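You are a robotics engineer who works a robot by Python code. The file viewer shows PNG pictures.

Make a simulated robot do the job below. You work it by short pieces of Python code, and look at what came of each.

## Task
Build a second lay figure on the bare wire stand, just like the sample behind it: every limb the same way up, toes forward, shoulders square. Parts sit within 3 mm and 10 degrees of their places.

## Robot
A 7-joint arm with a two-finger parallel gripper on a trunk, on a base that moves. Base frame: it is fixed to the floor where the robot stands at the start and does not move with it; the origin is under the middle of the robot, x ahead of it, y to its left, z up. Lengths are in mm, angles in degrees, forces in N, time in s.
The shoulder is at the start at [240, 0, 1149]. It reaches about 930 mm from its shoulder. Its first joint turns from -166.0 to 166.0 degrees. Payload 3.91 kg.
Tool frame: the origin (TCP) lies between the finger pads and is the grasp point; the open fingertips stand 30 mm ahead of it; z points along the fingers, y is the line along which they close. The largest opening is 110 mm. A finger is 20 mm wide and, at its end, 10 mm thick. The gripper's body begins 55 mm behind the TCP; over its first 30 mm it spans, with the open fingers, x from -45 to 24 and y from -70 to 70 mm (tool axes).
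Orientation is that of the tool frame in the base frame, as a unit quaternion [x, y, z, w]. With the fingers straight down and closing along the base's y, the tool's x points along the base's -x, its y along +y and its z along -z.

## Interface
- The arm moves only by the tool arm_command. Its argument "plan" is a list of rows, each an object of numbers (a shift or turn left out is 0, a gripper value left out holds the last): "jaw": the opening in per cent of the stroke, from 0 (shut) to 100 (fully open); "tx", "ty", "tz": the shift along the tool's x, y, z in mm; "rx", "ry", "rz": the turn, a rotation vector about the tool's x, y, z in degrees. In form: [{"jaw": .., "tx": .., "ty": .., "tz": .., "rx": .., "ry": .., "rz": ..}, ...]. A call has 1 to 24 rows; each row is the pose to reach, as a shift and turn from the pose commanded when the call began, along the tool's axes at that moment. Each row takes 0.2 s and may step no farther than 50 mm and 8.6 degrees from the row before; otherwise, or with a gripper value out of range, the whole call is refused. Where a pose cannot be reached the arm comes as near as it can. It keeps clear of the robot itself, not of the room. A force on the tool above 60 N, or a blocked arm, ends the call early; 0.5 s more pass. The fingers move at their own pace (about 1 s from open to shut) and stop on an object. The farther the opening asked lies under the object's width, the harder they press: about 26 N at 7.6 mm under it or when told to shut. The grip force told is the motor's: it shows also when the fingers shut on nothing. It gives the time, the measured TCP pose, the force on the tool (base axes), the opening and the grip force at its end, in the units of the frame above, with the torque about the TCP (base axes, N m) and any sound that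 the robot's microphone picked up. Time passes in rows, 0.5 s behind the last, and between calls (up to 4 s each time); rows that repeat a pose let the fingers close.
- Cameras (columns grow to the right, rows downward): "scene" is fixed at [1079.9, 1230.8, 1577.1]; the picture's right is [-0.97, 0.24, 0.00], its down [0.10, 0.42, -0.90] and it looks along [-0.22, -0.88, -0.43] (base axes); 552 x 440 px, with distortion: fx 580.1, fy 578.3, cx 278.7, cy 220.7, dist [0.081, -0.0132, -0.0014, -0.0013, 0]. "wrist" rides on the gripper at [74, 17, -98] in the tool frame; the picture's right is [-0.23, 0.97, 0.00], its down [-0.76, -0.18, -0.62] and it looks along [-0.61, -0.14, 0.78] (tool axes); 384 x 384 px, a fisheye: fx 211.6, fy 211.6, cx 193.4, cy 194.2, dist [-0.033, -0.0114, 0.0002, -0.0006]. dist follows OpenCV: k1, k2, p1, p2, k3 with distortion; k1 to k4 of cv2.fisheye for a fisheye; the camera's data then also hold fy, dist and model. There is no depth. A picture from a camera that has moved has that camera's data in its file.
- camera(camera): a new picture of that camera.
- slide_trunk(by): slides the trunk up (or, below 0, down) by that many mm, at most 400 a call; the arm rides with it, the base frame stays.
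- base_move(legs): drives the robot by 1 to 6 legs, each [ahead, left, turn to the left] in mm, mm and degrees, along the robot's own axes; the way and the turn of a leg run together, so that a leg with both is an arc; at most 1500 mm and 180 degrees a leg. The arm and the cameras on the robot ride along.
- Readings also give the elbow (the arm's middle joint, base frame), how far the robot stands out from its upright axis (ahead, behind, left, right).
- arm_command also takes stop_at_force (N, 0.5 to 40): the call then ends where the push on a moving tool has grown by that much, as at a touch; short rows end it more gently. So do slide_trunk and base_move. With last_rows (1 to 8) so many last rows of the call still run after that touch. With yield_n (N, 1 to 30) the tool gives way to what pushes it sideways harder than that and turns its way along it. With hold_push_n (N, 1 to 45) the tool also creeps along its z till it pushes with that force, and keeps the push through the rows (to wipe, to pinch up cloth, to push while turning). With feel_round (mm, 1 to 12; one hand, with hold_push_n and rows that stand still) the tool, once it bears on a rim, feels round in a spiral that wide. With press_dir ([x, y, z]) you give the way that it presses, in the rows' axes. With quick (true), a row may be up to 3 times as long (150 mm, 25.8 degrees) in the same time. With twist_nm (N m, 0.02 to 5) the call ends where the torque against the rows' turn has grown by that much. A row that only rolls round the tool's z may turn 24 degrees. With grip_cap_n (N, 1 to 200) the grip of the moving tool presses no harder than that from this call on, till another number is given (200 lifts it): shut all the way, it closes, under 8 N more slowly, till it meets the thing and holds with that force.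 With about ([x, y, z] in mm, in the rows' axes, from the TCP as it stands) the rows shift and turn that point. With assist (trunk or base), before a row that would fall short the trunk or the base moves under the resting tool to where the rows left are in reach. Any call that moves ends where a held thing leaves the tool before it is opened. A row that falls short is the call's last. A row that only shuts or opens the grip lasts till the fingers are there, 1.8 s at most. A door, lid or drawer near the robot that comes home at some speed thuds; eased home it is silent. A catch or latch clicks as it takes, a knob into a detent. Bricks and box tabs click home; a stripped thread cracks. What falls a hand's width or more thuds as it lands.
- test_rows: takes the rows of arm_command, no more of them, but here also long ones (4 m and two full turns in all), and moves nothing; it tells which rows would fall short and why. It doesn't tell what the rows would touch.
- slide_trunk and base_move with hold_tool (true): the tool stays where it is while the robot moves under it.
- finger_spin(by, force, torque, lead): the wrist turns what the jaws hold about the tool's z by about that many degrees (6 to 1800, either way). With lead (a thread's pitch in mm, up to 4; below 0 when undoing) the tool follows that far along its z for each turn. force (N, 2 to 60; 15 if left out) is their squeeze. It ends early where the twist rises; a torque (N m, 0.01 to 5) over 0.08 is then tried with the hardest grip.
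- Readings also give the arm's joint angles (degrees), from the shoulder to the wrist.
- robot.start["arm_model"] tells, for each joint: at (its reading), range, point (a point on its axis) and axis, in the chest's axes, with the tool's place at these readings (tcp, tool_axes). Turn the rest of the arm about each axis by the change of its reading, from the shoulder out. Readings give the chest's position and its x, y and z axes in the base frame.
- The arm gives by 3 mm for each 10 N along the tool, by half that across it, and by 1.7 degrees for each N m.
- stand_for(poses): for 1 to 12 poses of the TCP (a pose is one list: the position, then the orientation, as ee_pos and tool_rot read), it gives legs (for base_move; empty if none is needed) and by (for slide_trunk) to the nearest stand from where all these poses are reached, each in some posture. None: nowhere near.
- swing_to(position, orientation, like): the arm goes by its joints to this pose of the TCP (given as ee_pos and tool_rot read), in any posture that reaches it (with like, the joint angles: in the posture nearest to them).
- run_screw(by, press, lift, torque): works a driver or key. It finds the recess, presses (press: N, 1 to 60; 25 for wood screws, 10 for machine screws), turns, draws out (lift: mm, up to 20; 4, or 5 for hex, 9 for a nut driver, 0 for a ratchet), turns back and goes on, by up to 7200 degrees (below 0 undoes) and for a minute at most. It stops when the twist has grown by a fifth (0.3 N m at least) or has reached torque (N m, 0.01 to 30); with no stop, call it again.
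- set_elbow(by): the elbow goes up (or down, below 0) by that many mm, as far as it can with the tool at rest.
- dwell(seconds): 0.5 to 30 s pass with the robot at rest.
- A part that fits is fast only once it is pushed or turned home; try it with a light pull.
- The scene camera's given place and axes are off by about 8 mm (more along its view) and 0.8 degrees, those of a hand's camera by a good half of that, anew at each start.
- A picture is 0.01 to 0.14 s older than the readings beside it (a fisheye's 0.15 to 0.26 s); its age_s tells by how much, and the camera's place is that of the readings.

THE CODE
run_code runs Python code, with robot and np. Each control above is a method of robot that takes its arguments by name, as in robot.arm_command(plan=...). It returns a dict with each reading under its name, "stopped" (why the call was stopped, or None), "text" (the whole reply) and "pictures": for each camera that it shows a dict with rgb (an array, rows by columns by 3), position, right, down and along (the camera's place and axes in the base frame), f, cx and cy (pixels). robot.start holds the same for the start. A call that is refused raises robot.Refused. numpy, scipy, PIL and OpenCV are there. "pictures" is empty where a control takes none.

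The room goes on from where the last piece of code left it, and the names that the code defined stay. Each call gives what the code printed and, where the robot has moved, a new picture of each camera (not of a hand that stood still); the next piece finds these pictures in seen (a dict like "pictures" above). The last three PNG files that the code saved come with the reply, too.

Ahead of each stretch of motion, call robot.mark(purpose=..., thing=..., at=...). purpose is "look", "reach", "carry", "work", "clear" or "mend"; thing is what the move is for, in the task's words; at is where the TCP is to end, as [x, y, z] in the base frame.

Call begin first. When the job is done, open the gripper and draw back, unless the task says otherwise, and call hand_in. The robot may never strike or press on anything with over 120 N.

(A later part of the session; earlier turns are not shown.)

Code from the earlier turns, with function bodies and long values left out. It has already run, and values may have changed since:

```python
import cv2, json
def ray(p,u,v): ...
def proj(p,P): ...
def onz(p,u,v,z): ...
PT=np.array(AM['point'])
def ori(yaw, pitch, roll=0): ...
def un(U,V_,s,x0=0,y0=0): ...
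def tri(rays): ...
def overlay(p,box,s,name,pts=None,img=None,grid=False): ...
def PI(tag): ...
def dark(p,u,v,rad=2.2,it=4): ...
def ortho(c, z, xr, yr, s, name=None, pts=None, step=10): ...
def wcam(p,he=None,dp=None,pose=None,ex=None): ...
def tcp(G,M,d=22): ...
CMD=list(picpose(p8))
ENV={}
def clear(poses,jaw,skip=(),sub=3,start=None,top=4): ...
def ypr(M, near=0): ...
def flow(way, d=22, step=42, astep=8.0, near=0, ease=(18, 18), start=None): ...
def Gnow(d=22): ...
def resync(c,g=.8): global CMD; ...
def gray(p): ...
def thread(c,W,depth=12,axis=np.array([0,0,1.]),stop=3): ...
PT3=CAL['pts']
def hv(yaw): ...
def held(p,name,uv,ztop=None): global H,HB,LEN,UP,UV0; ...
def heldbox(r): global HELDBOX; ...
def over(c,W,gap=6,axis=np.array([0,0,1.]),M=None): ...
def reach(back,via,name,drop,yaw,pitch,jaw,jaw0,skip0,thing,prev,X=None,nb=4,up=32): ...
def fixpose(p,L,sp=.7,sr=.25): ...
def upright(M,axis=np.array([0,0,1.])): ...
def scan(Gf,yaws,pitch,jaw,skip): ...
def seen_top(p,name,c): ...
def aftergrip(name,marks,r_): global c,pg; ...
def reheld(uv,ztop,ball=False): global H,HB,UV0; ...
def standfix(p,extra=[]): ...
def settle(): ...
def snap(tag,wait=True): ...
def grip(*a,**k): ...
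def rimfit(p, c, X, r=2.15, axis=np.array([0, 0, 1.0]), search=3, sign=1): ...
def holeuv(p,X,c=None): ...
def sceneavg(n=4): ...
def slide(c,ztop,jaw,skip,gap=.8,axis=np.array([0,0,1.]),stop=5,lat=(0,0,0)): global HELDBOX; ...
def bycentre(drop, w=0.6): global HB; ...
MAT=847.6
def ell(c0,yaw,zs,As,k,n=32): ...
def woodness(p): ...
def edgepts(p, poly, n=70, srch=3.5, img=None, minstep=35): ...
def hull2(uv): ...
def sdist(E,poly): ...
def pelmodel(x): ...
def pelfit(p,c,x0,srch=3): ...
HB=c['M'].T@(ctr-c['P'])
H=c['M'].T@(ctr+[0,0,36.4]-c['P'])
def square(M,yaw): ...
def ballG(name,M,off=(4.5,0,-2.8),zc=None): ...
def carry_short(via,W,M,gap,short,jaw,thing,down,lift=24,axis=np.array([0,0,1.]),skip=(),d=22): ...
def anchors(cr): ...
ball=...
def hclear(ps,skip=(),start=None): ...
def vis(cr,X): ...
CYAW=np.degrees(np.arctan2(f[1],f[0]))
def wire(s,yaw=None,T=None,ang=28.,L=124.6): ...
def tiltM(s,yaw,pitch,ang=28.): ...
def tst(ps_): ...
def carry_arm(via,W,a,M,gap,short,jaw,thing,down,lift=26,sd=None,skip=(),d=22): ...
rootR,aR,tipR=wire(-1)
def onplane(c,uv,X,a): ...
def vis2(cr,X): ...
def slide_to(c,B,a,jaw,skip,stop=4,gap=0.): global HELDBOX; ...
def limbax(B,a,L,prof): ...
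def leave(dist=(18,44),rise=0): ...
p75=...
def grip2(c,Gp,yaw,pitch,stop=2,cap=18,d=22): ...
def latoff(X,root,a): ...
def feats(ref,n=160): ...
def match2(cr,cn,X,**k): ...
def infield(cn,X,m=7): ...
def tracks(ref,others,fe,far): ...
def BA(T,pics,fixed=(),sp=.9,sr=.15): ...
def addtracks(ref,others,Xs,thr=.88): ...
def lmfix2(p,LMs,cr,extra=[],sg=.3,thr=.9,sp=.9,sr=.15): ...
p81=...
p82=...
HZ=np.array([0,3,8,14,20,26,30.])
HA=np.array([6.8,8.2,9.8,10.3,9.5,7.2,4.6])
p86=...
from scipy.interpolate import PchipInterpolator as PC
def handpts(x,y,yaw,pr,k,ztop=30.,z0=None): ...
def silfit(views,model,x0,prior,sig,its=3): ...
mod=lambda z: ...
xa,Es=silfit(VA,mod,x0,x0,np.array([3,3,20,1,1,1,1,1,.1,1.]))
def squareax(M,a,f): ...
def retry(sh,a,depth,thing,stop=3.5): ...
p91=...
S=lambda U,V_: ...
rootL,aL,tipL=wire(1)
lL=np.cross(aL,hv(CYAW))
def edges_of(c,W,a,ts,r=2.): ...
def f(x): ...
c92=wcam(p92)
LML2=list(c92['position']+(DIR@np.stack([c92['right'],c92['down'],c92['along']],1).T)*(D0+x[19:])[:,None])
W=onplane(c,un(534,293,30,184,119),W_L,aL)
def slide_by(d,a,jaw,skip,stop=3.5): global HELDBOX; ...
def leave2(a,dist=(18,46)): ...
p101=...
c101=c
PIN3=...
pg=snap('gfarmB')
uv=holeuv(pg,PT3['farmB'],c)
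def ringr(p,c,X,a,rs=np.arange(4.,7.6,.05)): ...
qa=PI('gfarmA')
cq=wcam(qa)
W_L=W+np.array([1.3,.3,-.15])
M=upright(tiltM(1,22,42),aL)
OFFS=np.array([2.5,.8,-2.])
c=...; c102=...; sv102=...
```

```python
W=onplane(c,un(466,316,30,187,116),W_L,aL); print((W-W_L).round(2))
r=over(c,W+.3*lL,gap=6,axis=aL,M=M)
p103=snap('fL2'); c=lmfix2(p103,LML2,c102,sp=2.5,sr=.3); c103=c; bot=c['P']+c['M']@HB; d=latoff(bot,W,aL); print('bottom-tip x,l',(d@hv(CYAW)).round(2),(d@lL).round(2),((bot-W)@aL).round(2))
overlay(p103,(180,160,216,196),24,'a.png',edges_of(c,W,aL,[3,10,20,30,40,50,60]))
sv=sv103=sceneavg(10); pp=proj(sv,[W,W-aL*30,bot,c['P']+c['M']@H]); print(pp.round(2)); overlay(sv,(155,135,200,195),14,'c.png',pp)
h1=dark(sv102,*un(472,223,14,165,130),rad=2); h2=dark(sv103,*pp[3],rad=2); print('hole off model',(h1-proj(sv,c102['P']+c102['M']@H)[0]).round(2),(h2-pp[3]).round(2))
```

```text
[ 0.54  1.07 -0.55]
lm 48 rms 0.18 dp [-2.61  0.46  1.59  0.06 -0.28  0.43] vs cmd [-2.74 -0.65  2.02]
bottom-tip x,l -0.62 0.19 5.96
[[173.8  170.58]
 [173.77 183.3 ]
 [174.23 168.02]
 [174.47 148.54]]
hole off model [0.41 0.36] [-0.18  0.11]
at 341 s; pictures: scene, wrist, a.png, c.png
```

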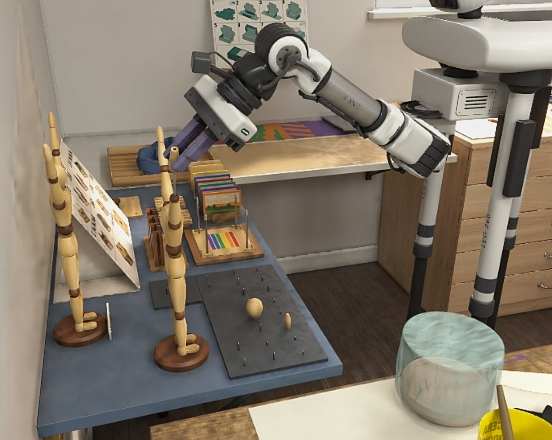

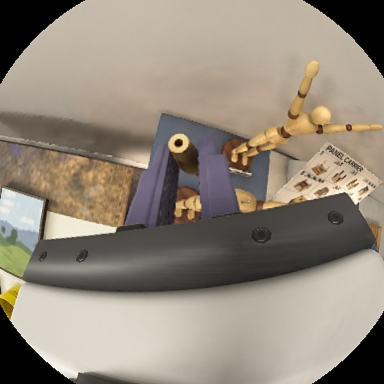

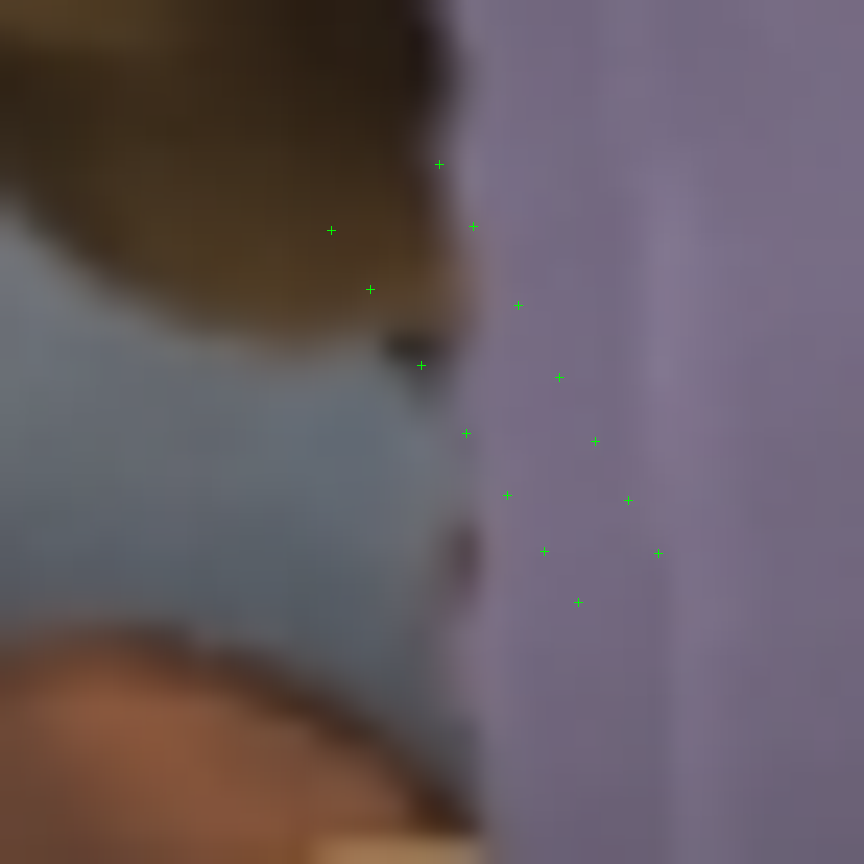

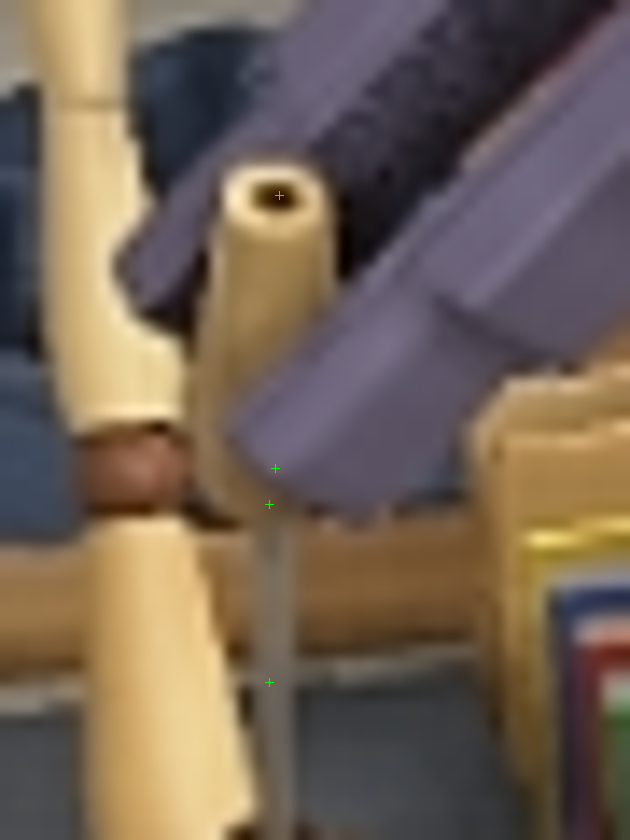

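```python
W2=W-.9*hv(CYAW)+.35*lL
r=thread(c,W2,depth=12,axis=aL,stop=3.5)
p104=snap('fL3',wait=False); c=lmfix2(p104,LML2,c103,sp=2.5,sr=.3); bot=c['P']+c['M']@HB; d=latoff(bot,W2,aL); print('bottom-tip x,l',(d@hv(CYAW)).round(2),(d@lL).round(2),((bot-W)@aL).round(2),rimfit(p104,c,c['P']+c['M']@H,axis=aL,search=3),UV0)
sv=sceneavg(6); overlay(sv,(150,120,205,215),8,'c.png',proj(sv,[W,W-aL*30,bot,c['P']+c['M']@H]))
```

```text
lateral [-0.29  0.13 -0.08] gap 6.0
STOPPED clock: 342.5
ee_pos: [1016.8, 382.9, 1299.1]
tool_rot: [0.881, 0.266, 0.366, 0.135]
wrist_force: [-0.5, 0.9, 0.6]
moment: [0.03, -0.02, 0.02]
grip_width: 15.9
finger_force: 14.6
joint angles: [-65.8, 103.6, 58.1, 53.7, 87.8, 78.7, -25.3]
elbow: [578.0, 305.1, 1248.3]
joints allow a turn about the tool's z of: [190.0, -150.0]
trunk travel left (down, up): [-659.0, 24.0]
robot x, y, heading: [171.4, -1.3, -0.1]
stands out: [880.0, 340.0, 448.0, 340.0]
chest position: [310.5, 0.4, 1143.0]
chest axes: [[1.0, 0.0, 0.0002], [0.0, 1.0, -0.0001], [-0.0002, 0.0001, 1.0]]
stopped in row 5: the force on the tool changed by as much as was asked; the commanded pose now lies on the row's line, as far along as the tool got
lm 51 rms 0.12 dp [-2.43 -0.69  1.48  0.09 -0.16  0.45] vs cmd [-1.28 -0.08  2.04]
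bottom-tip x,l 0.78 -0.39 0.19 (np.float64(178.17470269900133), np.float64(142.33350561527433)) [178.1747027  142.33350562]
at 342 s; pictures: scene, wrist, c.png
```

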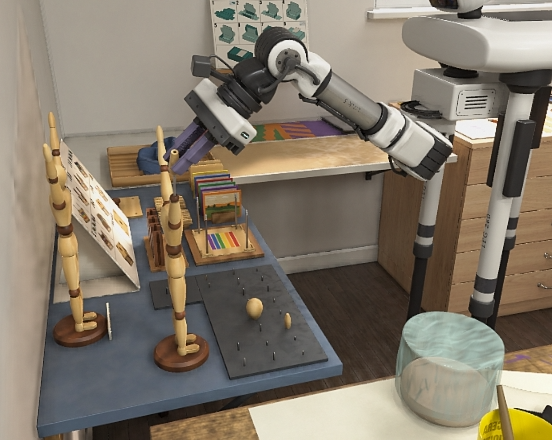

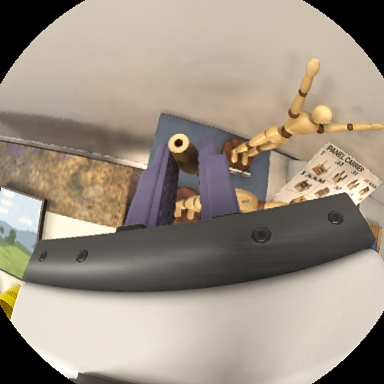

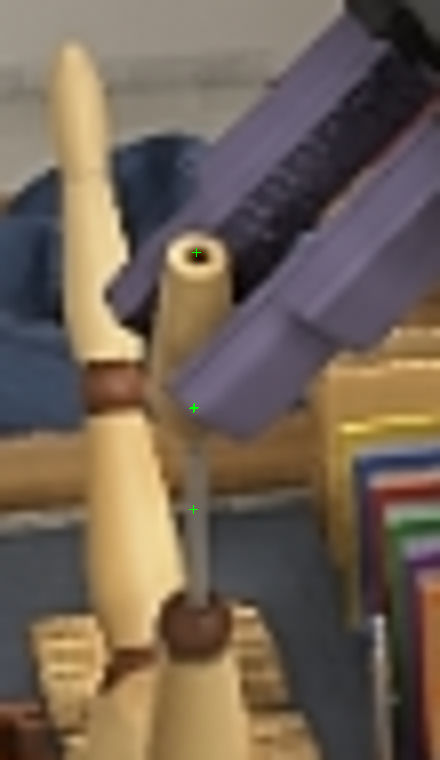

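```python
FP=PC([0,.12,.28,.5,.75,1],[7.1,8.3,8.9,8.4,7.1,5.62])
def partcloud(c,H_,B_,prof=FP,ext=.8,n=40):
    a=(H_-B_)/np.linalg.norm(H_-B_); B_=B_-a*ext; e1=np.cross(a,[0,1,0]); e1/=np.linalg.norm(e1); e2=np.cross(a,e1); t=np.linspace(0,2*np.pi,n,endpoint=False)[:,None]
    X=np.vstack([B_+(H_-B_)*s+prof(s)*(np.cos(t)*e1+np.sin(t)*e2) for s in np.linspace(0,1,18)]); return c['P']+X@c['M'].T
overlay(p104,(162,128,212,190),16,'a.png',np.vstack([hull2(proj(c,partcloud(c,H,HB))),edges_of(c,W,aL,[20,30,40])]))
sv=sv104=sceneavg(12); overlay(sv,(160,143,190,195),20,'c.png',np.vstack([hull2(proj(sv,partcloud(c,H,HB))),edges_of(sv,W,aL,[15,25,35,45])]))
cq=wcam(p82); overlay(p82,(162,128,212,190),16,'b.png',hull2(proj(cq,partcloud(cq,np.array([13.56,-.24,2.27]),np.array([-11.34,-.6,36.57])))))
print(H,HB,(dark(sv,*proj(sv,c['P']+c['M']@H)[0],rad=2)-proj(sv,c['P']+c['M']@H)[0]).round(2))
```

```text
[18.04101786 -0.75529578  7.13777276] [-14.00506799  -0.15508042  35.1070604 ] [0.13 0.43]
at 342 s; pictures: a.png, c.png, b.png
```

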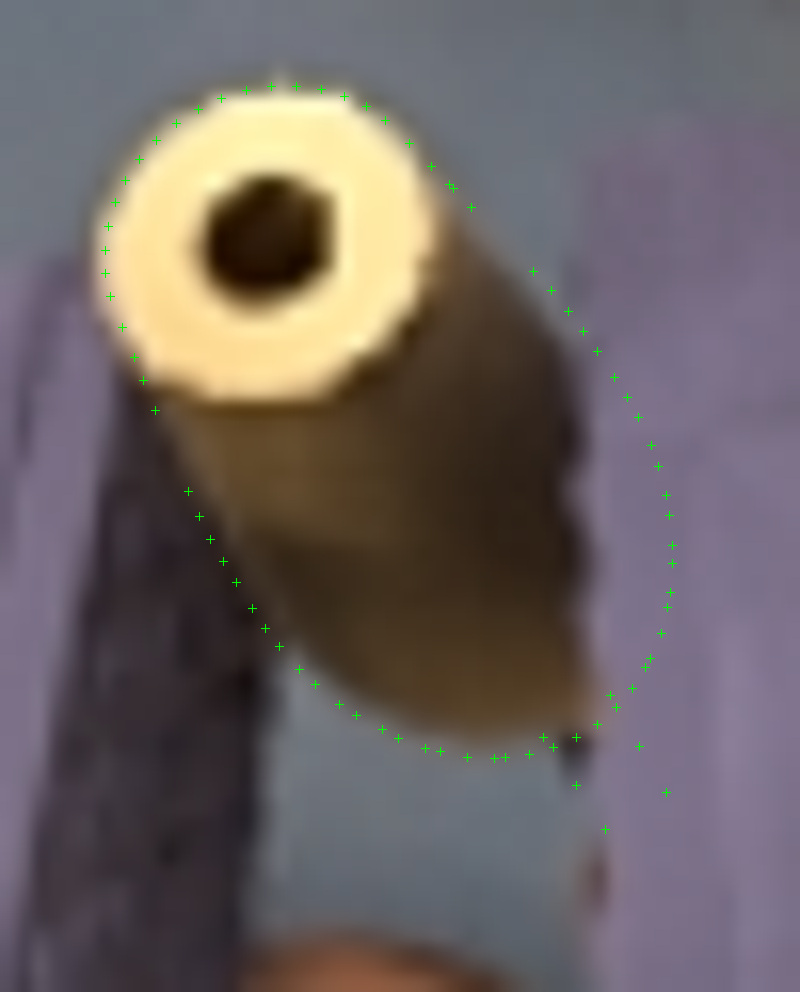

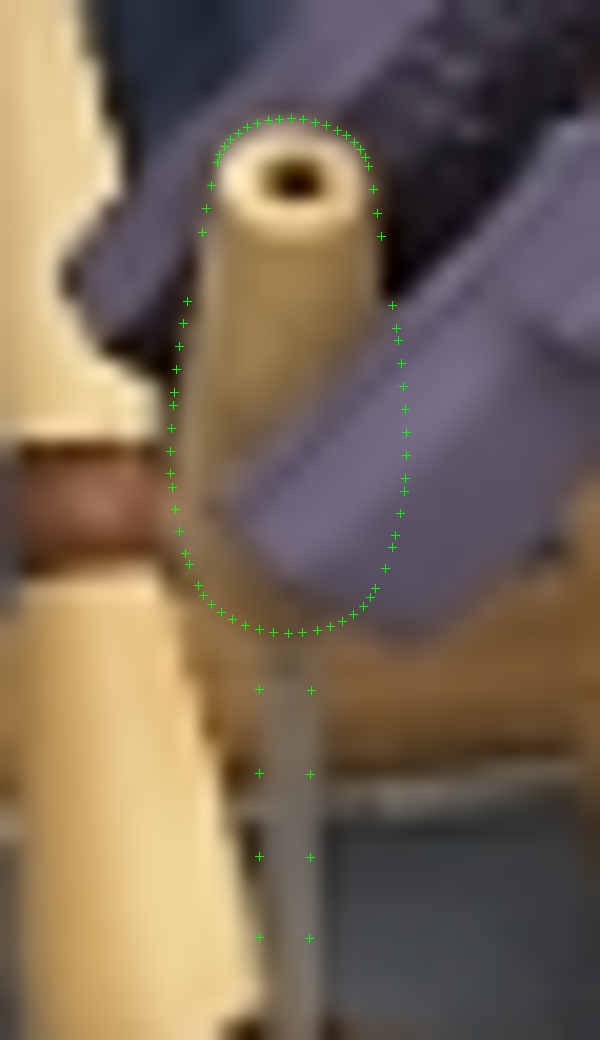

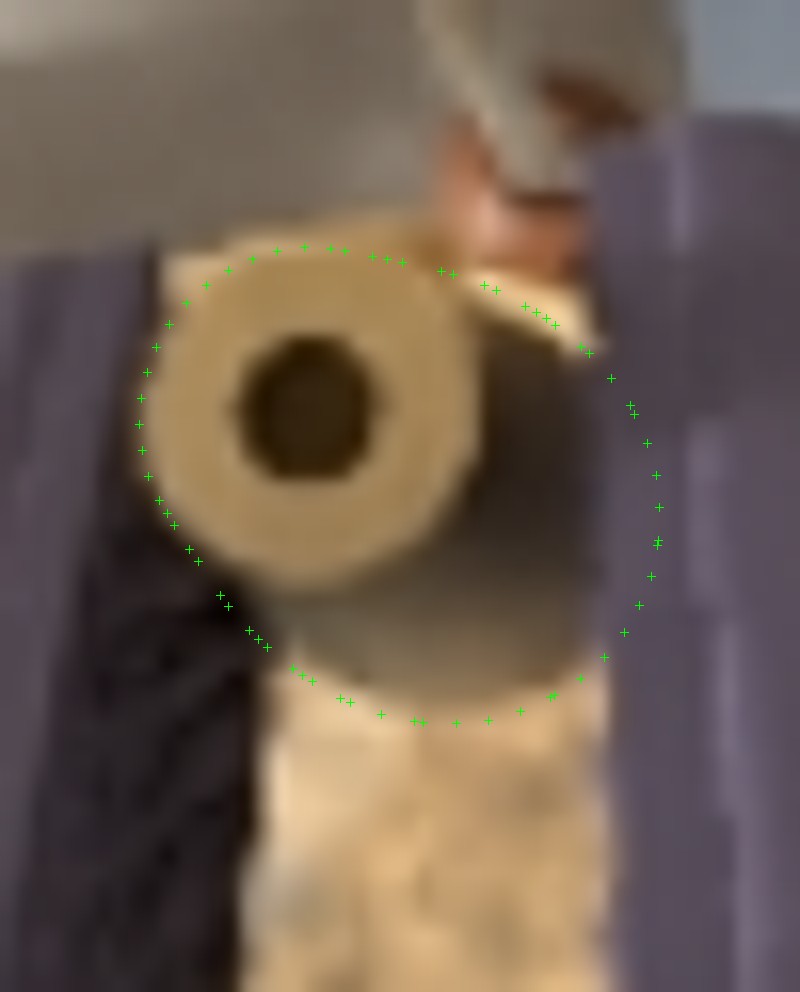

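```python
r=retry(-.6*hv(CYAW)-.45*lL,aL,12,'forearm')
p105=snap('fL4',wait=False); c=lmfix2(p105,LML2,wcam(p104),sp=2.5,sr=.3); bot=c['P']+c['M']@HB; d=latoff(bot,W,aL); print('bottom-tip x,l',(d@hv(CYAW)).round(2),(d@lL).round(2),((bot-W)@aL).round(2),rimfit(p105,c,c['P']+c['M']@H,axis=aL,search=3),UV0)
sv=sceneavg(10); overlay(sv,(160,143,190,195),14,'c.png',np.vstack([proj(sv,c['P']+c['M']@H),edges_of(sv,W,aL,[25,35,45])]))
```

```text
t 344.6 ee [1017.1, 378.6, 1289.2] err [0.5 1.8 0.5] [-0.1  0.1 -0.5] F [-0.5, 0.4, 0.6] [-0.04, -0.03, -0.01] jaw 15.9 14.7 q [-67, 102, 58, 57, 88, 78, -26] elb [574.0, 307.0, 1237.0] chest [310.7, 0.4, 1143.0] ["joints allow a turn about the tool's z of: [190.0, -140.0]"]
lm 50 rms 0.13 dp [-1.93 -1.93  2.27  0.22 -0.08  0.33] vs cmd [-0.3  -0.73  2.57]
bottom-tip x,l 0.06 -1.44 -11.77 (np.float64(178.17470269900133), np.float64(142.33350561527422)) [178.1747027  142.33350562]
at 345 s; pictures: scene, wrist, c.png
```

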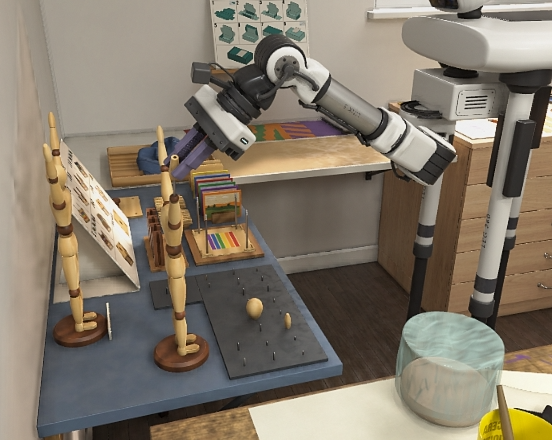

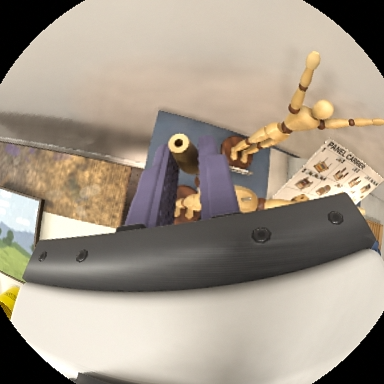

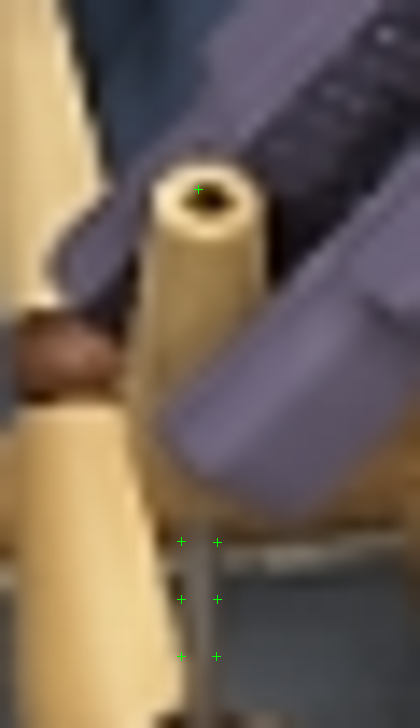

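```python
robot.mark(purpose='carry',thing='forearm',at=(CMD[0]-aL*43).tolist())
r=slide_by(-aL*43.2+.4*lL,aL,16,('aL',))
p106=snap('fL5',wait=False)
sv=sceneavg(6); overlay(sv,(145,120,215,240),8,'c.png')
PT3['handB'][:2]=[809.4,238.1]; ENV['handB']=ell(PT3['handB'],3.5,MAT+HZ,HA,.63)
M_=ori(3,42); G_=PT3['handB']-[0,0,14]; print(tst(flow([(np.array([960,340,1200.]),*ypr(CMD[1])),(np.array([850,270,1030.]),3,42,-10),(G_+[0,0,40],3,42),(G_,3,42)])),end=' '); clear([(tcp(G_,M_),M_)],32,skip=('handB',),start=(tcp(G_+[0,0,30],M_),M_),top=3)
for pit in(42,45):
    M_=tiltM(1,3,pit); print(pit,[tst(flow([(np.array([930,330,1200.]),*ypr(M_)),(G1-hv(3)*40,*ypr(M_)),(G1,*ypr(M_))]))[:50] for G1 in[tipL+aL*26+ex*np.array([.65,.6,.45]) for ex in(0,15,30)]])
```

```text
clear [('eL', (8.1, 'fL', 0.93)), ('uL', (21.1, 'fL', 0.93)), ('chest', (67.7, 'fR', 0.93)), ('spine', (80.7, 'fL', 0.93))]
t 346.8 ee [1018.3, 357.5, 1249.0] err [ 0.6  0.5 -1.4] [-0.1  0.1 -0.5] F [0.1, -0.3, 0.3] [-0.02, 0.0, 0.0] jaw 15.9 14.9 q [-70, 98, 60, 67, 90, 75, -32] elb [563.0, 320.0, 1212.0] chest [310.7, 0.4, 1142.9] ["joints allow a turn about the tool's z of: [200.0, -140.0]"]
ok clear [('pins', (22.2, 'fR', 0.67)), ('head', (34.1, 'fL', 0.33)), ('base', (160.6, 'fR', 0.67))]
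42 ['ok', 'ok', 'ok']
45 ['ok', 'ok', 'row 9: the arm is stretched; short by 17.0 mm and ']
at 347 s; pictures: scene, wrist, c.png
```

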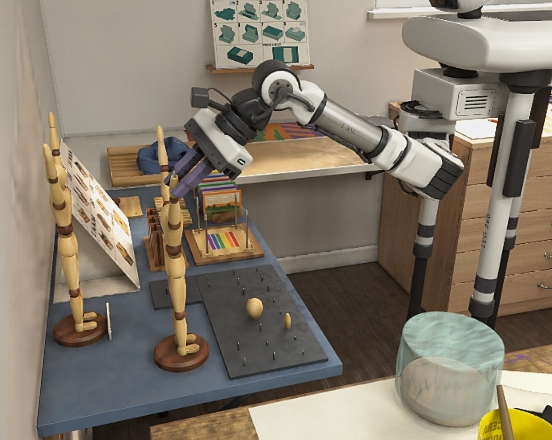

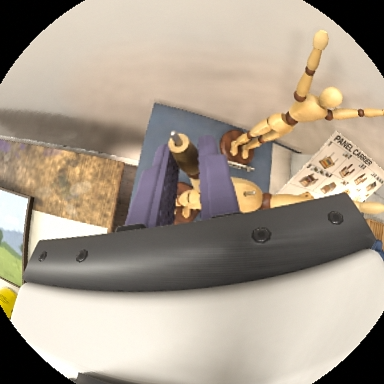

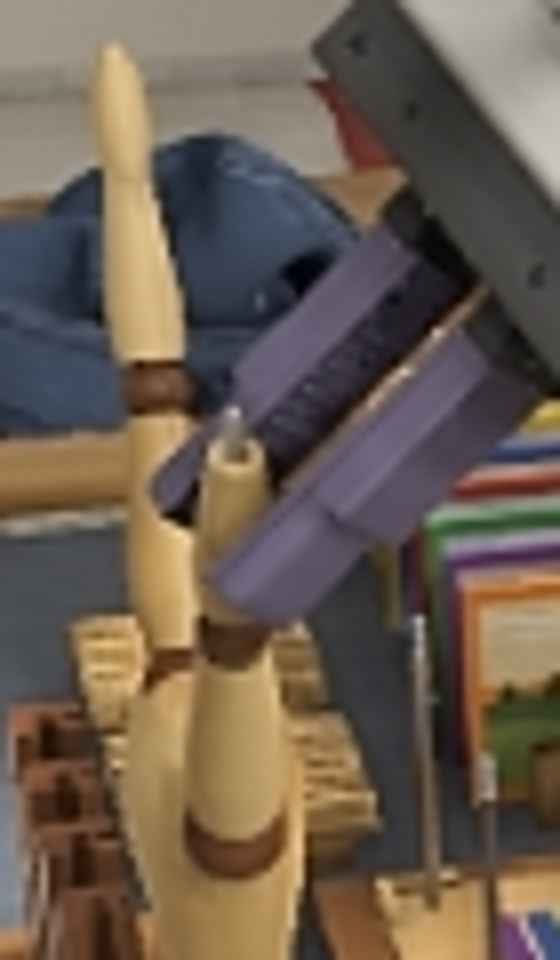

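```python
ENV['fL']=limbax(rootL+[0,-.5,.3]+aL*67.8,aL,43,[7,9,9,8.3,7,5.4]); HELDBOX={}
p107=reach(leave2(aL),[(np.array([860,275,1040.]),2,43,-10)],'handB',14,3,43,32,28,('aL',),'hand','forearm',up=30,nb=3)
if p107:
    c=wcam(p107); ortho(c,877.1,(792,827),(221,256),24,'b.png',step=5)
    sv=sceneavg(6); overlay(sv,(145,120,205,240),8,'c.png',proj(sv,[W,W-aL*13.5,tipR]))
```

```text
clear [('fL', (4.7, 'fR', 0.0)), ('eL', (12.5, 'fL', 0.0)), ('uL', (22.5, 'fL', 0.0)), ('chest', (68.8, 'fR', 0.0))]
clear [('handB', (5.7, 'fL', 0.97)), ('pins', (22.2, 'fR', 0.97)), ('head', (35.1, 'fL', 0.97)), ('eL', (67.8, 'fL', 0.0))]
t 350.9 ee [784.6, 238.3, 908.4] err [-0.7  1.5  0.3] [-0.   0.1 -0.4] F [0.9, 0.1, 0.0] [0.06, 0.0, -0.01] jaw 31.8 0.0 q [-118, 71, 100, 136, 130, 53, -27] elb [284.0, 314.0, 1022.0] chest [310.1, 1.0, 1142.8] ["joints allow a turn about the tool's z of: [140.0, 0.0]"]
at 351 s; pictures: scene, wrist, a.png, b.png, c.png
```

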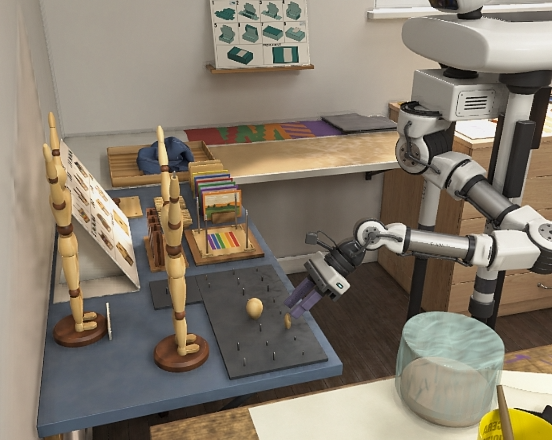

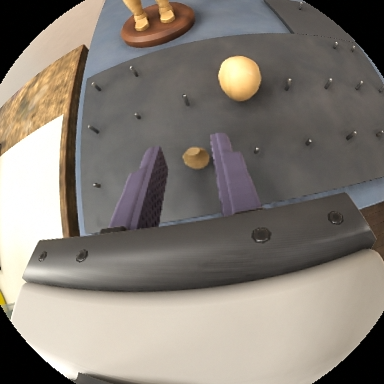

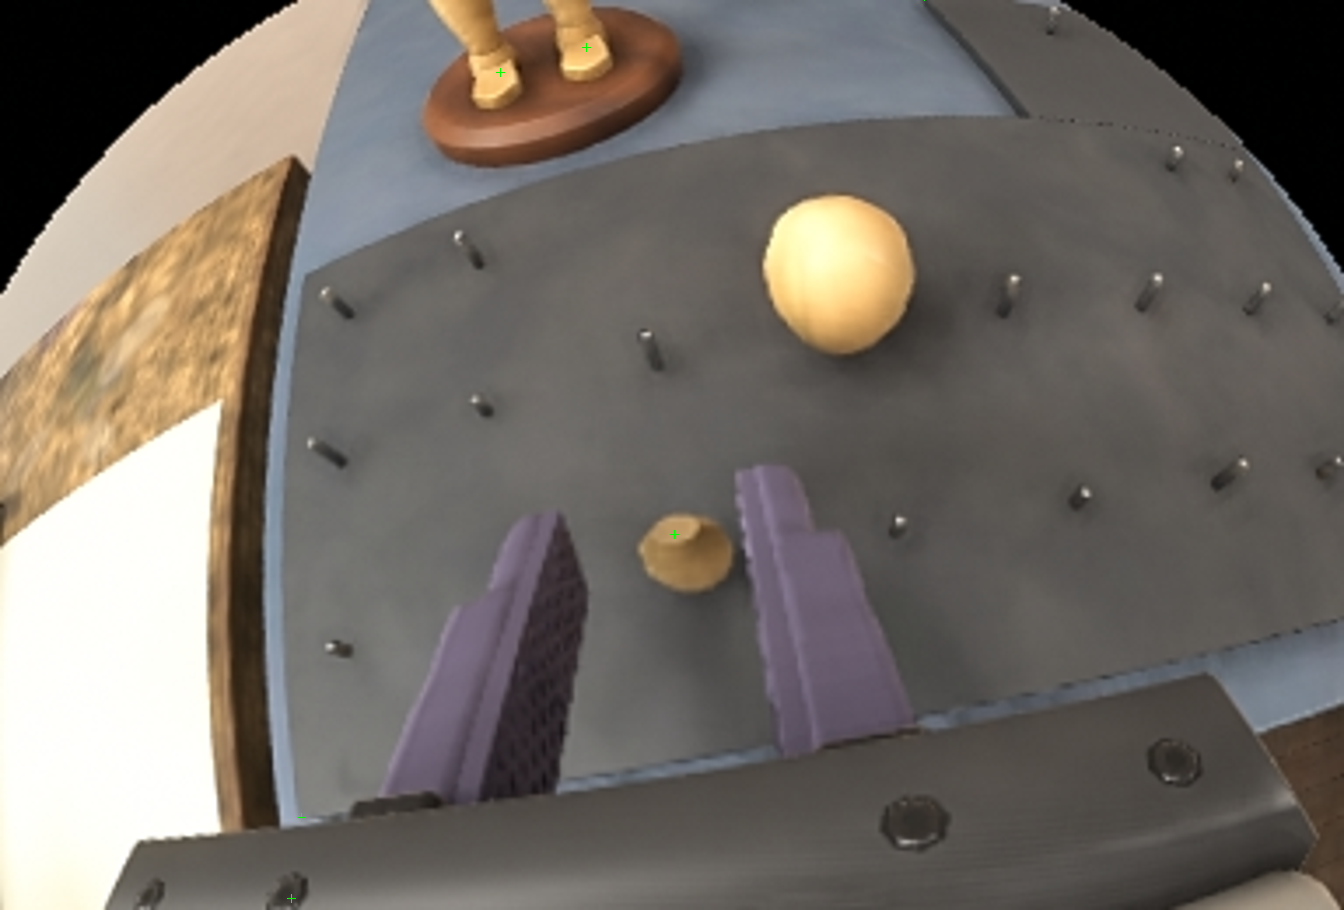

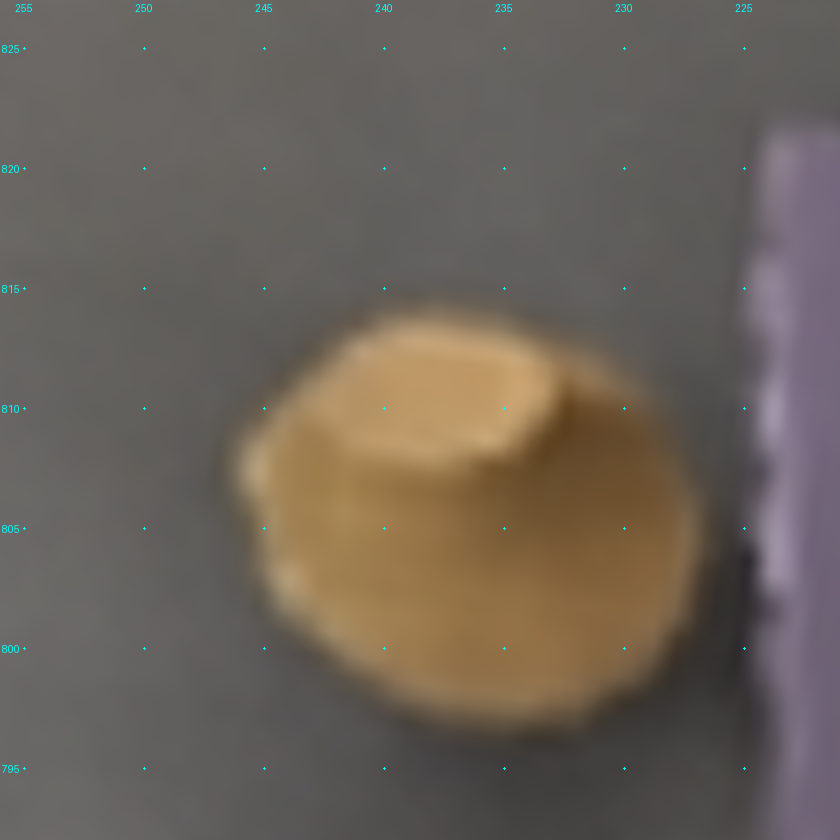

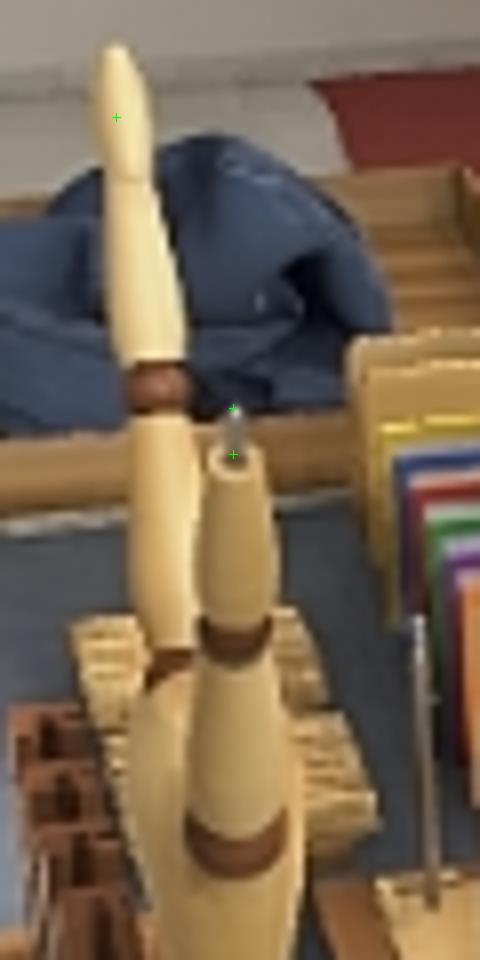

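```python
def bright(p,uv,rad=2.5):
    g=cv2.GaussianBlur(p['rgb'].astype(np.float32).sum(2),(0,0),.7); u,v=uv
    for _ in range(5):
        xs=np.arange(-rad,rad+.01,.25); X,Y=np.meshgrid(xs,xs); m=X**2+Y**2<=rad**2
        val=cv2.remap(g,(X+u).astype(np.float32),(Y+v).astype(np.float32),cv2.INTER_CUBIC); w=np.clip(val-(val[m].max()+np.median(val[m]))/2,0,None)*m
        u+=(w*X).sum()/w.sum(); v+=(w*Y).sum()/w.sum()
    return np.array([u,v])
cn=wcam(p107,dp=np.zeros(6)); tips=[bright(p107,un(U,V_,3.5)) for U,V_ in[(646,334),(1014,280),(1157,278),(1266,288),(459,237),(326,293),(477,400),(900,522),(1085,494),(1243,464)]]
PT=PT; PTIP=[]
for uv in tips:
    best=None
    for z in np.arange(852,872,1.):
        X=onz(cn,*uv,z); e=0; rays=[]
        for q in(p86,p91,p101,p81,p75):
            cq=wcam(q)
            if infield(cq,X):
                u0=proj(cq,X)[0]; g=cv2.remap(gray(q),np.float32([[u0[0]]]),np.float32([[u0[1]]]),cv2.INTER_LINEAR)[0,0]; e+=g; rays.append((q,u0))
        if rays and(best is None or e/len(rays)>best[0]): best=(e/len(rays),X,rays)
    rs=[ray(wcam(q),*bright(q,u0)) for q,u0 in best[2]]
    if len(rs)>=2:
        X,e=tri(rs); print(X.round(1),e,(proj(cn,X)[0]-uv).round(1))
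        if max(e)<.9: PTIP.append((X,uv,.5))
c=fixpose(p107,PTIP,sp=1.3); c107=c
x1=xa.copy(); x1[:3]=[809.4,238.1,3.]
xb,Eb=silfit([(p107,c),(p81,wcam(p81)),(p75,wcam(p75))],mod,x1,x1,np.array([3,3,20,.5,.3,.3,.3,1,.02,.5]))
print(onz(c,*proj(wcam(p107,dp=np.zeros(6)),[810.4,237.7,877.1])[0],877.1).round(2))
```

```text
[881.6 241.1 854.5] [3.1, 1.8, 5.6, 7.3] [ 1.2 -4.1]
[874.5 144.5 866.8] [3.5, 0.7, 3.7] [-1.6 -0.1]
[878.4  91.7 864.6] [0.5, 0.6, 0.1] [0.3 0.3]
[881.5  41.5 864.6] [0.5, 0.9, 0.5] [0.7 0.1]
[926.5 295.8 863.8] [0.1, 0.7, 0.6, 0.4, 0.4] [0.4 0.5]
[923.  344.7 864.6] [0.6, 0.6] [0.3 0.1]
[866.1 291.9 855.5] [0.1, 0.5, 0.3, 0.2] [0.2 1.2]
[812.2 188.3 855.8] [0.1, 0.6, 0.2, 0.4] [-0.2  1.2]
[815.3 138.3 855.8] [0.5, 0.5] [-0.4  0.5]
dp [-0.47  0.24 -0.54 -0.08 -0.01 -0.06] res [[0.24, -0.29], [0.23, -0.06], [0.05, -0.4], [-0.01, 0.53], [-0.09, 0.4], [-0.29, -0.28]]
[8.0938e+02 2.3803e+02 1.8400e+00 7.7200e+00 9.6300e+00 1.0190e+01
 9.2800e+00 5.5100e+00 6.1000e-01 2.9880e+01] [57, 29, 32] rms 0.38
[809.74 237.79 877.1 ]
at 351 s; pictures: none, as the robot has not moved
```

```python
PT3['handB']=np.array([809.5,237.95,877.1])
r=grip(c,np.r_[PT3['handB'][:2],MAT+15.5],3,43)
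pg=snap('ghandB'); cn=wcam(pg,dp=np.zeros(6))
Lp=[(X0_,bright(pg,proj(cn,X0_)[0]),.4) for X0_ in[onz(c107,*uv,X[2]) for X,uv,_ in PTIP] if infield(cn,X0_)]
c=lmfix2(pg,[np.array([1018,288,868.]),np.array([1020,252,868.])],c107,extra=Lp,sg=.4,thr=.88,sp=1.2)
xm=xa.copy(); xm[:3]=[809.5,237.95,2.5]
overlay(pg,(160,130,220,185),16,'a.png',np.vstack([hull2(proj(c,mod(xm))),proj(c,PT3['handB'])]))
```

```text
t 353.9 ee [793.2, 236.3, 878.8] err [-1.5  1.2  1.1] [-0.3  0.5 -0.3] F [-0.2, 1.0, 0.1] [-0.01, 0.01, 0.0] jaw 19.4 15.9 q [-117, 68, 104, 133, 135, 52, -27] elb [294.0, 310.0, 999.0] chest [310.2, 1.0, 1142.7] ['mean force: [0.07, 0.02, -0.01]', "joints allow a turn about the tool's z of: [260.0, -10.0]"]
lm 5 rms 0.23 dp [-0.55  0.85 -0.24 -0.02  0.01  0.08] vs cmd [-1.07  1.39  0.45]
at 354 s; pictures: scene, wrist, a.png
```

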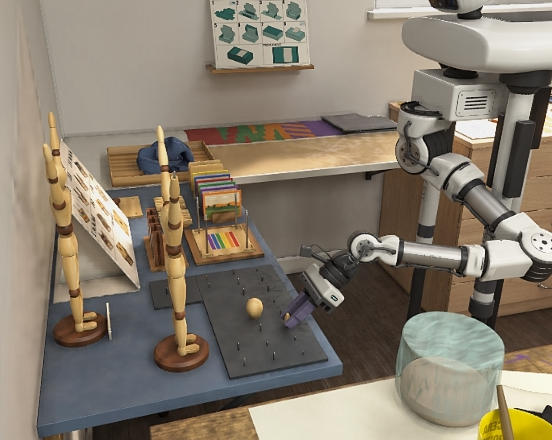

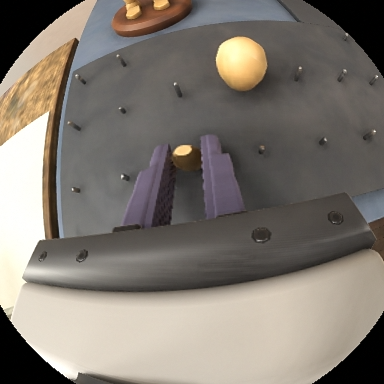

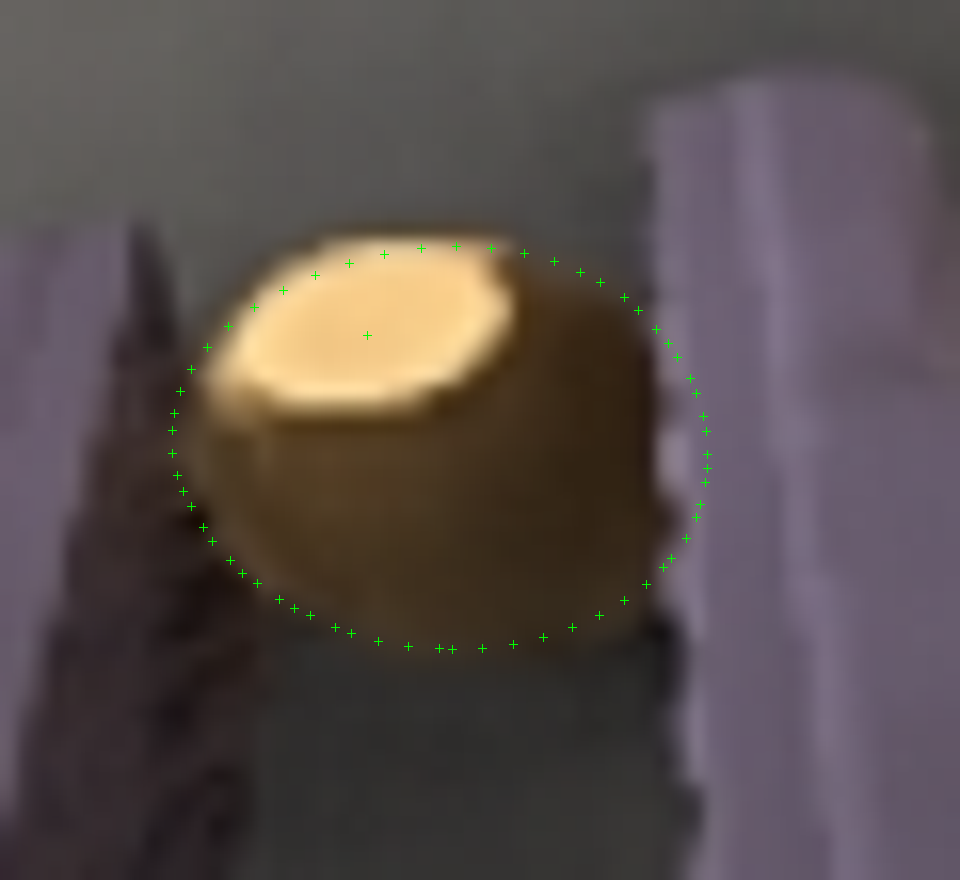

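```python
uv=un(370,323,16,160,130); print('top moved',(onz(c,*uv,877.1)-PT3['handB']).round(2))
held(pg,'handB',uv); bycentre(15); heldbox(8); FW=c['M'].T@hv(2.6); ENV.pop('handB'); PT3.pop('handB'); resync(c)
W_L=W+np.array([-.5,-.2,.7]); M=squareax(tiltM(1,3,43),aL,hv(CYAW))
if carry_arm([((835,262,1030),.3),((950,355,1225),.85)],W_L+OFFS,aL,M,7,32,19,'hand',22,lift=24):
    p108=snap('hL1'); c=lmfix2(p108,LML2,c102,sp=2.5,sr=.3,thr=.88); c108=c
    u,v=proj(c,W_L)[0]; bx=(int(u)-14,int(v)-10,int(u)+18,int(v)+22); print(bx); overlay(p108,bx,30,'a.png',proj(c,[W_L,W_L-aL*4,W_L-aL*14.5]))
    overlay(p108,(160,130,220,185),12,'b.png',[UV0])
    sv=sv108=sceneavg(12); pp=proj(sv,[W_L,W_L-aL*14.5,c['P']+c['M']@HB,c['P']+c['M']@H]); print(pp.round(2)); overlay(sv,(165,140,210,190),18,'c.png',pp)
```

```text
top moved [ 0.46 -0.13  0.  ]
top [10.49 -0.48 12.69] bottom [-11.19  -0.63  32.7 ] len 29.5
lower end y: pin -0.63 pads -0.42
resync [-1.07  1.39  0.45] [-0.25  0.5  -0.28]
15 rows [-19.7  37.  -36.1]
clear [('aL', (20.9, 'held0', 0.98)), ('fL', (27.4, 'held0', 0.93)), ('pins', (27.9, 'fL', 0.0)), ('head', (36.4, 'fL', 0.04))]
t 357.3 ee [982.8, 386.9, 1301.4] err [-2.5 -1.4  0.9] [ 0.3 -0.2 -0.3] F [0.0, 0.1, -0.1] [0.0, -0.02, 0.0] jaw 19.4 15.4 q [-72, 102, 59, 55, 70, 77, -5] elb [544.0, 325.0, 1234.0] chest [310.7, 0.7, 1144.7] ["joints allow a turn about the tool's z of: [170.0, -170.0]"]
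lm 37 rms 0.2 dp [-0.26 -0.42  1.54  0.06  0.1   0.12] vs cmd [-2.31 -2.37  2.53]
(171, 118, 203, 150)
[[174.08 170.09]
 [174.06 176.33]
 [194.51 164.58]
 [195.09 151.21]]
at 358 s; pictures: scene, wrist, a.png, b.png, c.png
```

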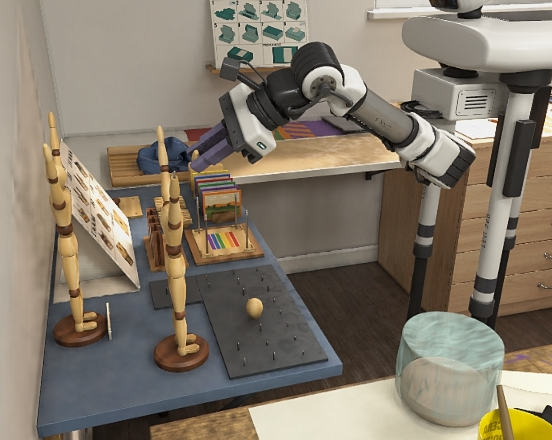

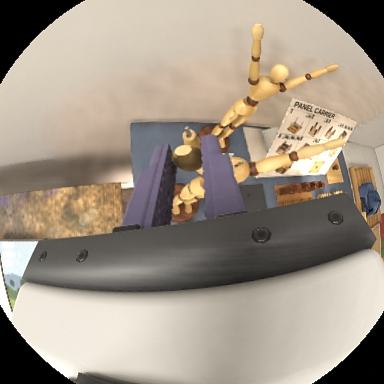

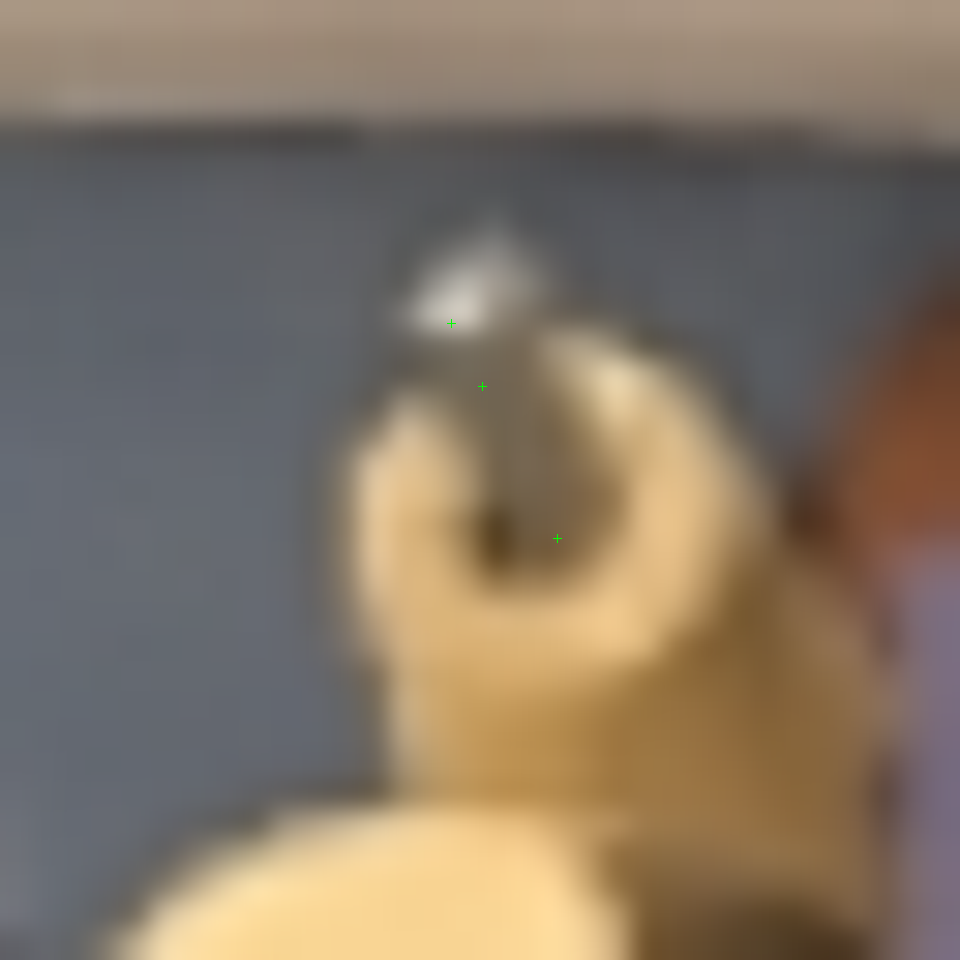

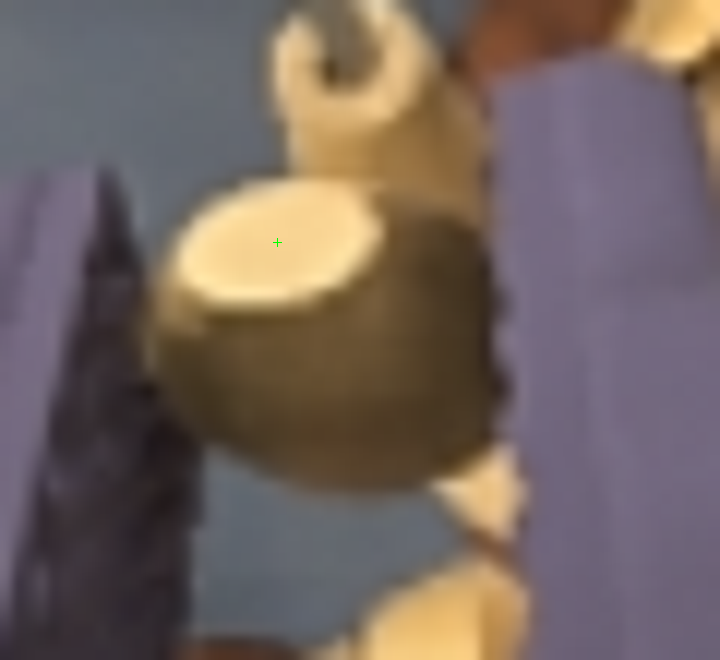

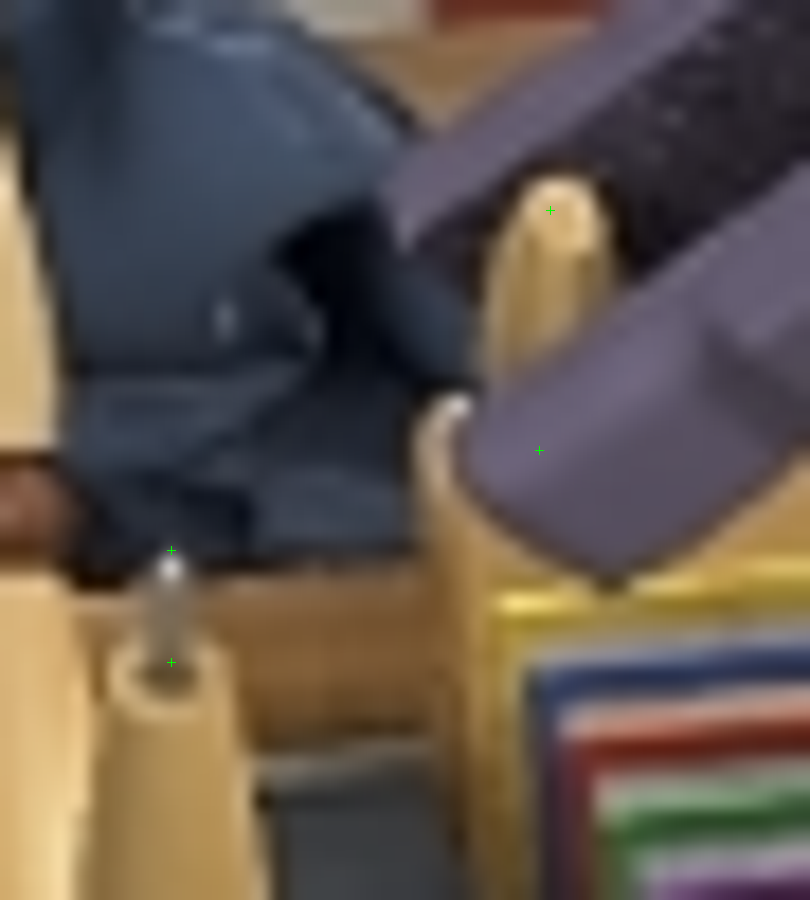

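```python
W=W_L+1.1*hv(CYAW)-.5*lL-.5*aL
r=over(c,W-.3*lL,gap=5.5,axis=aL,M=M)
p109=snap('hL2'); c=lmfix2(p109,LML2,c108,sp=2.5,sr=.3); c109=c; bot=c['P']+c['M']@HB; d=latoff(bot,W,aL); print('bottom-tip x,l',(d@hv(CYAW)).round(2),(d@lL).round(2),((bot-W)@aL).round(2))
def ring(c,X,a,r_,n=16):
    e1=np.cross(a,hv(CYAW)); e1/=np.linalg.norm(e1); e2=np.cross(a,e1); t=np.linspace(0,2*np.pi,n,endpoint=False)[:,None]; return proj(c,X+r_*(np.cos(t)*e1+np.sin(t)*e2))
overlay(p109,(176,152,216,196),22,'a.png',np.vstack([ring(c,W-aL*14.5,aL,5.62),edges_of(c,W,aL,[25,35,45],r=7.3)]))
sv=sv109=sceneavg(12); pp=proj(sv,[W,W-aL*14.5,bot,c['P']+c['M']@H]); print(pp.round(2)); overlay(sv,(155,140,200,190),18,'c.png',pp)
def shift2(a,b,ua,ub,half=(7,9)):
    ga,gb=gray(a),gray(b); U,V_=np.meshgrid(np.arange(-half[0],half[0]+1.),np.arange(-half[1],half[1]+1.))
    T=cv2.remap(ga,(U+ua[0]).astype(np.float32),(V_+ua[1]).astype(np.float32),cv2.INTER_CUBIC)
    f=lambda d:(cv2.remap(gb,(U+ub[0]+d[0]).astype(np.float32),(V_+ub[1]+d[1]).astype(np.float32),cv2.INTER_CUBIC)-T).ravel()
    g=np.arange(-1.5,1.51,.0625); e=[(np.abs(f((i,j))).mean(),i,j) for i in g for j in g]; return np.round(min(e),2)
for Xt in([5,0,5],[0,-12,0],[8,0,12]):
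    print(shift2(sv108,sv109,proj(sv,c108['P']+c108['M']@np.array(Xt))[0],proj(sv,c['P']+c['M']@np.array(Xt))[0],half=(4,4)))
```

```text
lm 26 rms 0.19 dp [-2.03 -0.99  1.28  0.19 -0.24  0.37] vs cmd [-2.71 -1.86  2.12]
bottom-tip x,l -0.16 0.31 5.5
[[173.31 170.13]
 [173.31 176.37]
 [173.45 167.87]
 [173.6  154.56]]
[ 6.03 -0.81 -0.56]
[ 2.51 -1.25 -0.44]
[ 8.58 -0.81 -0.75]
at 359 s; pictures: scene, wrist, a.png, c.png
```

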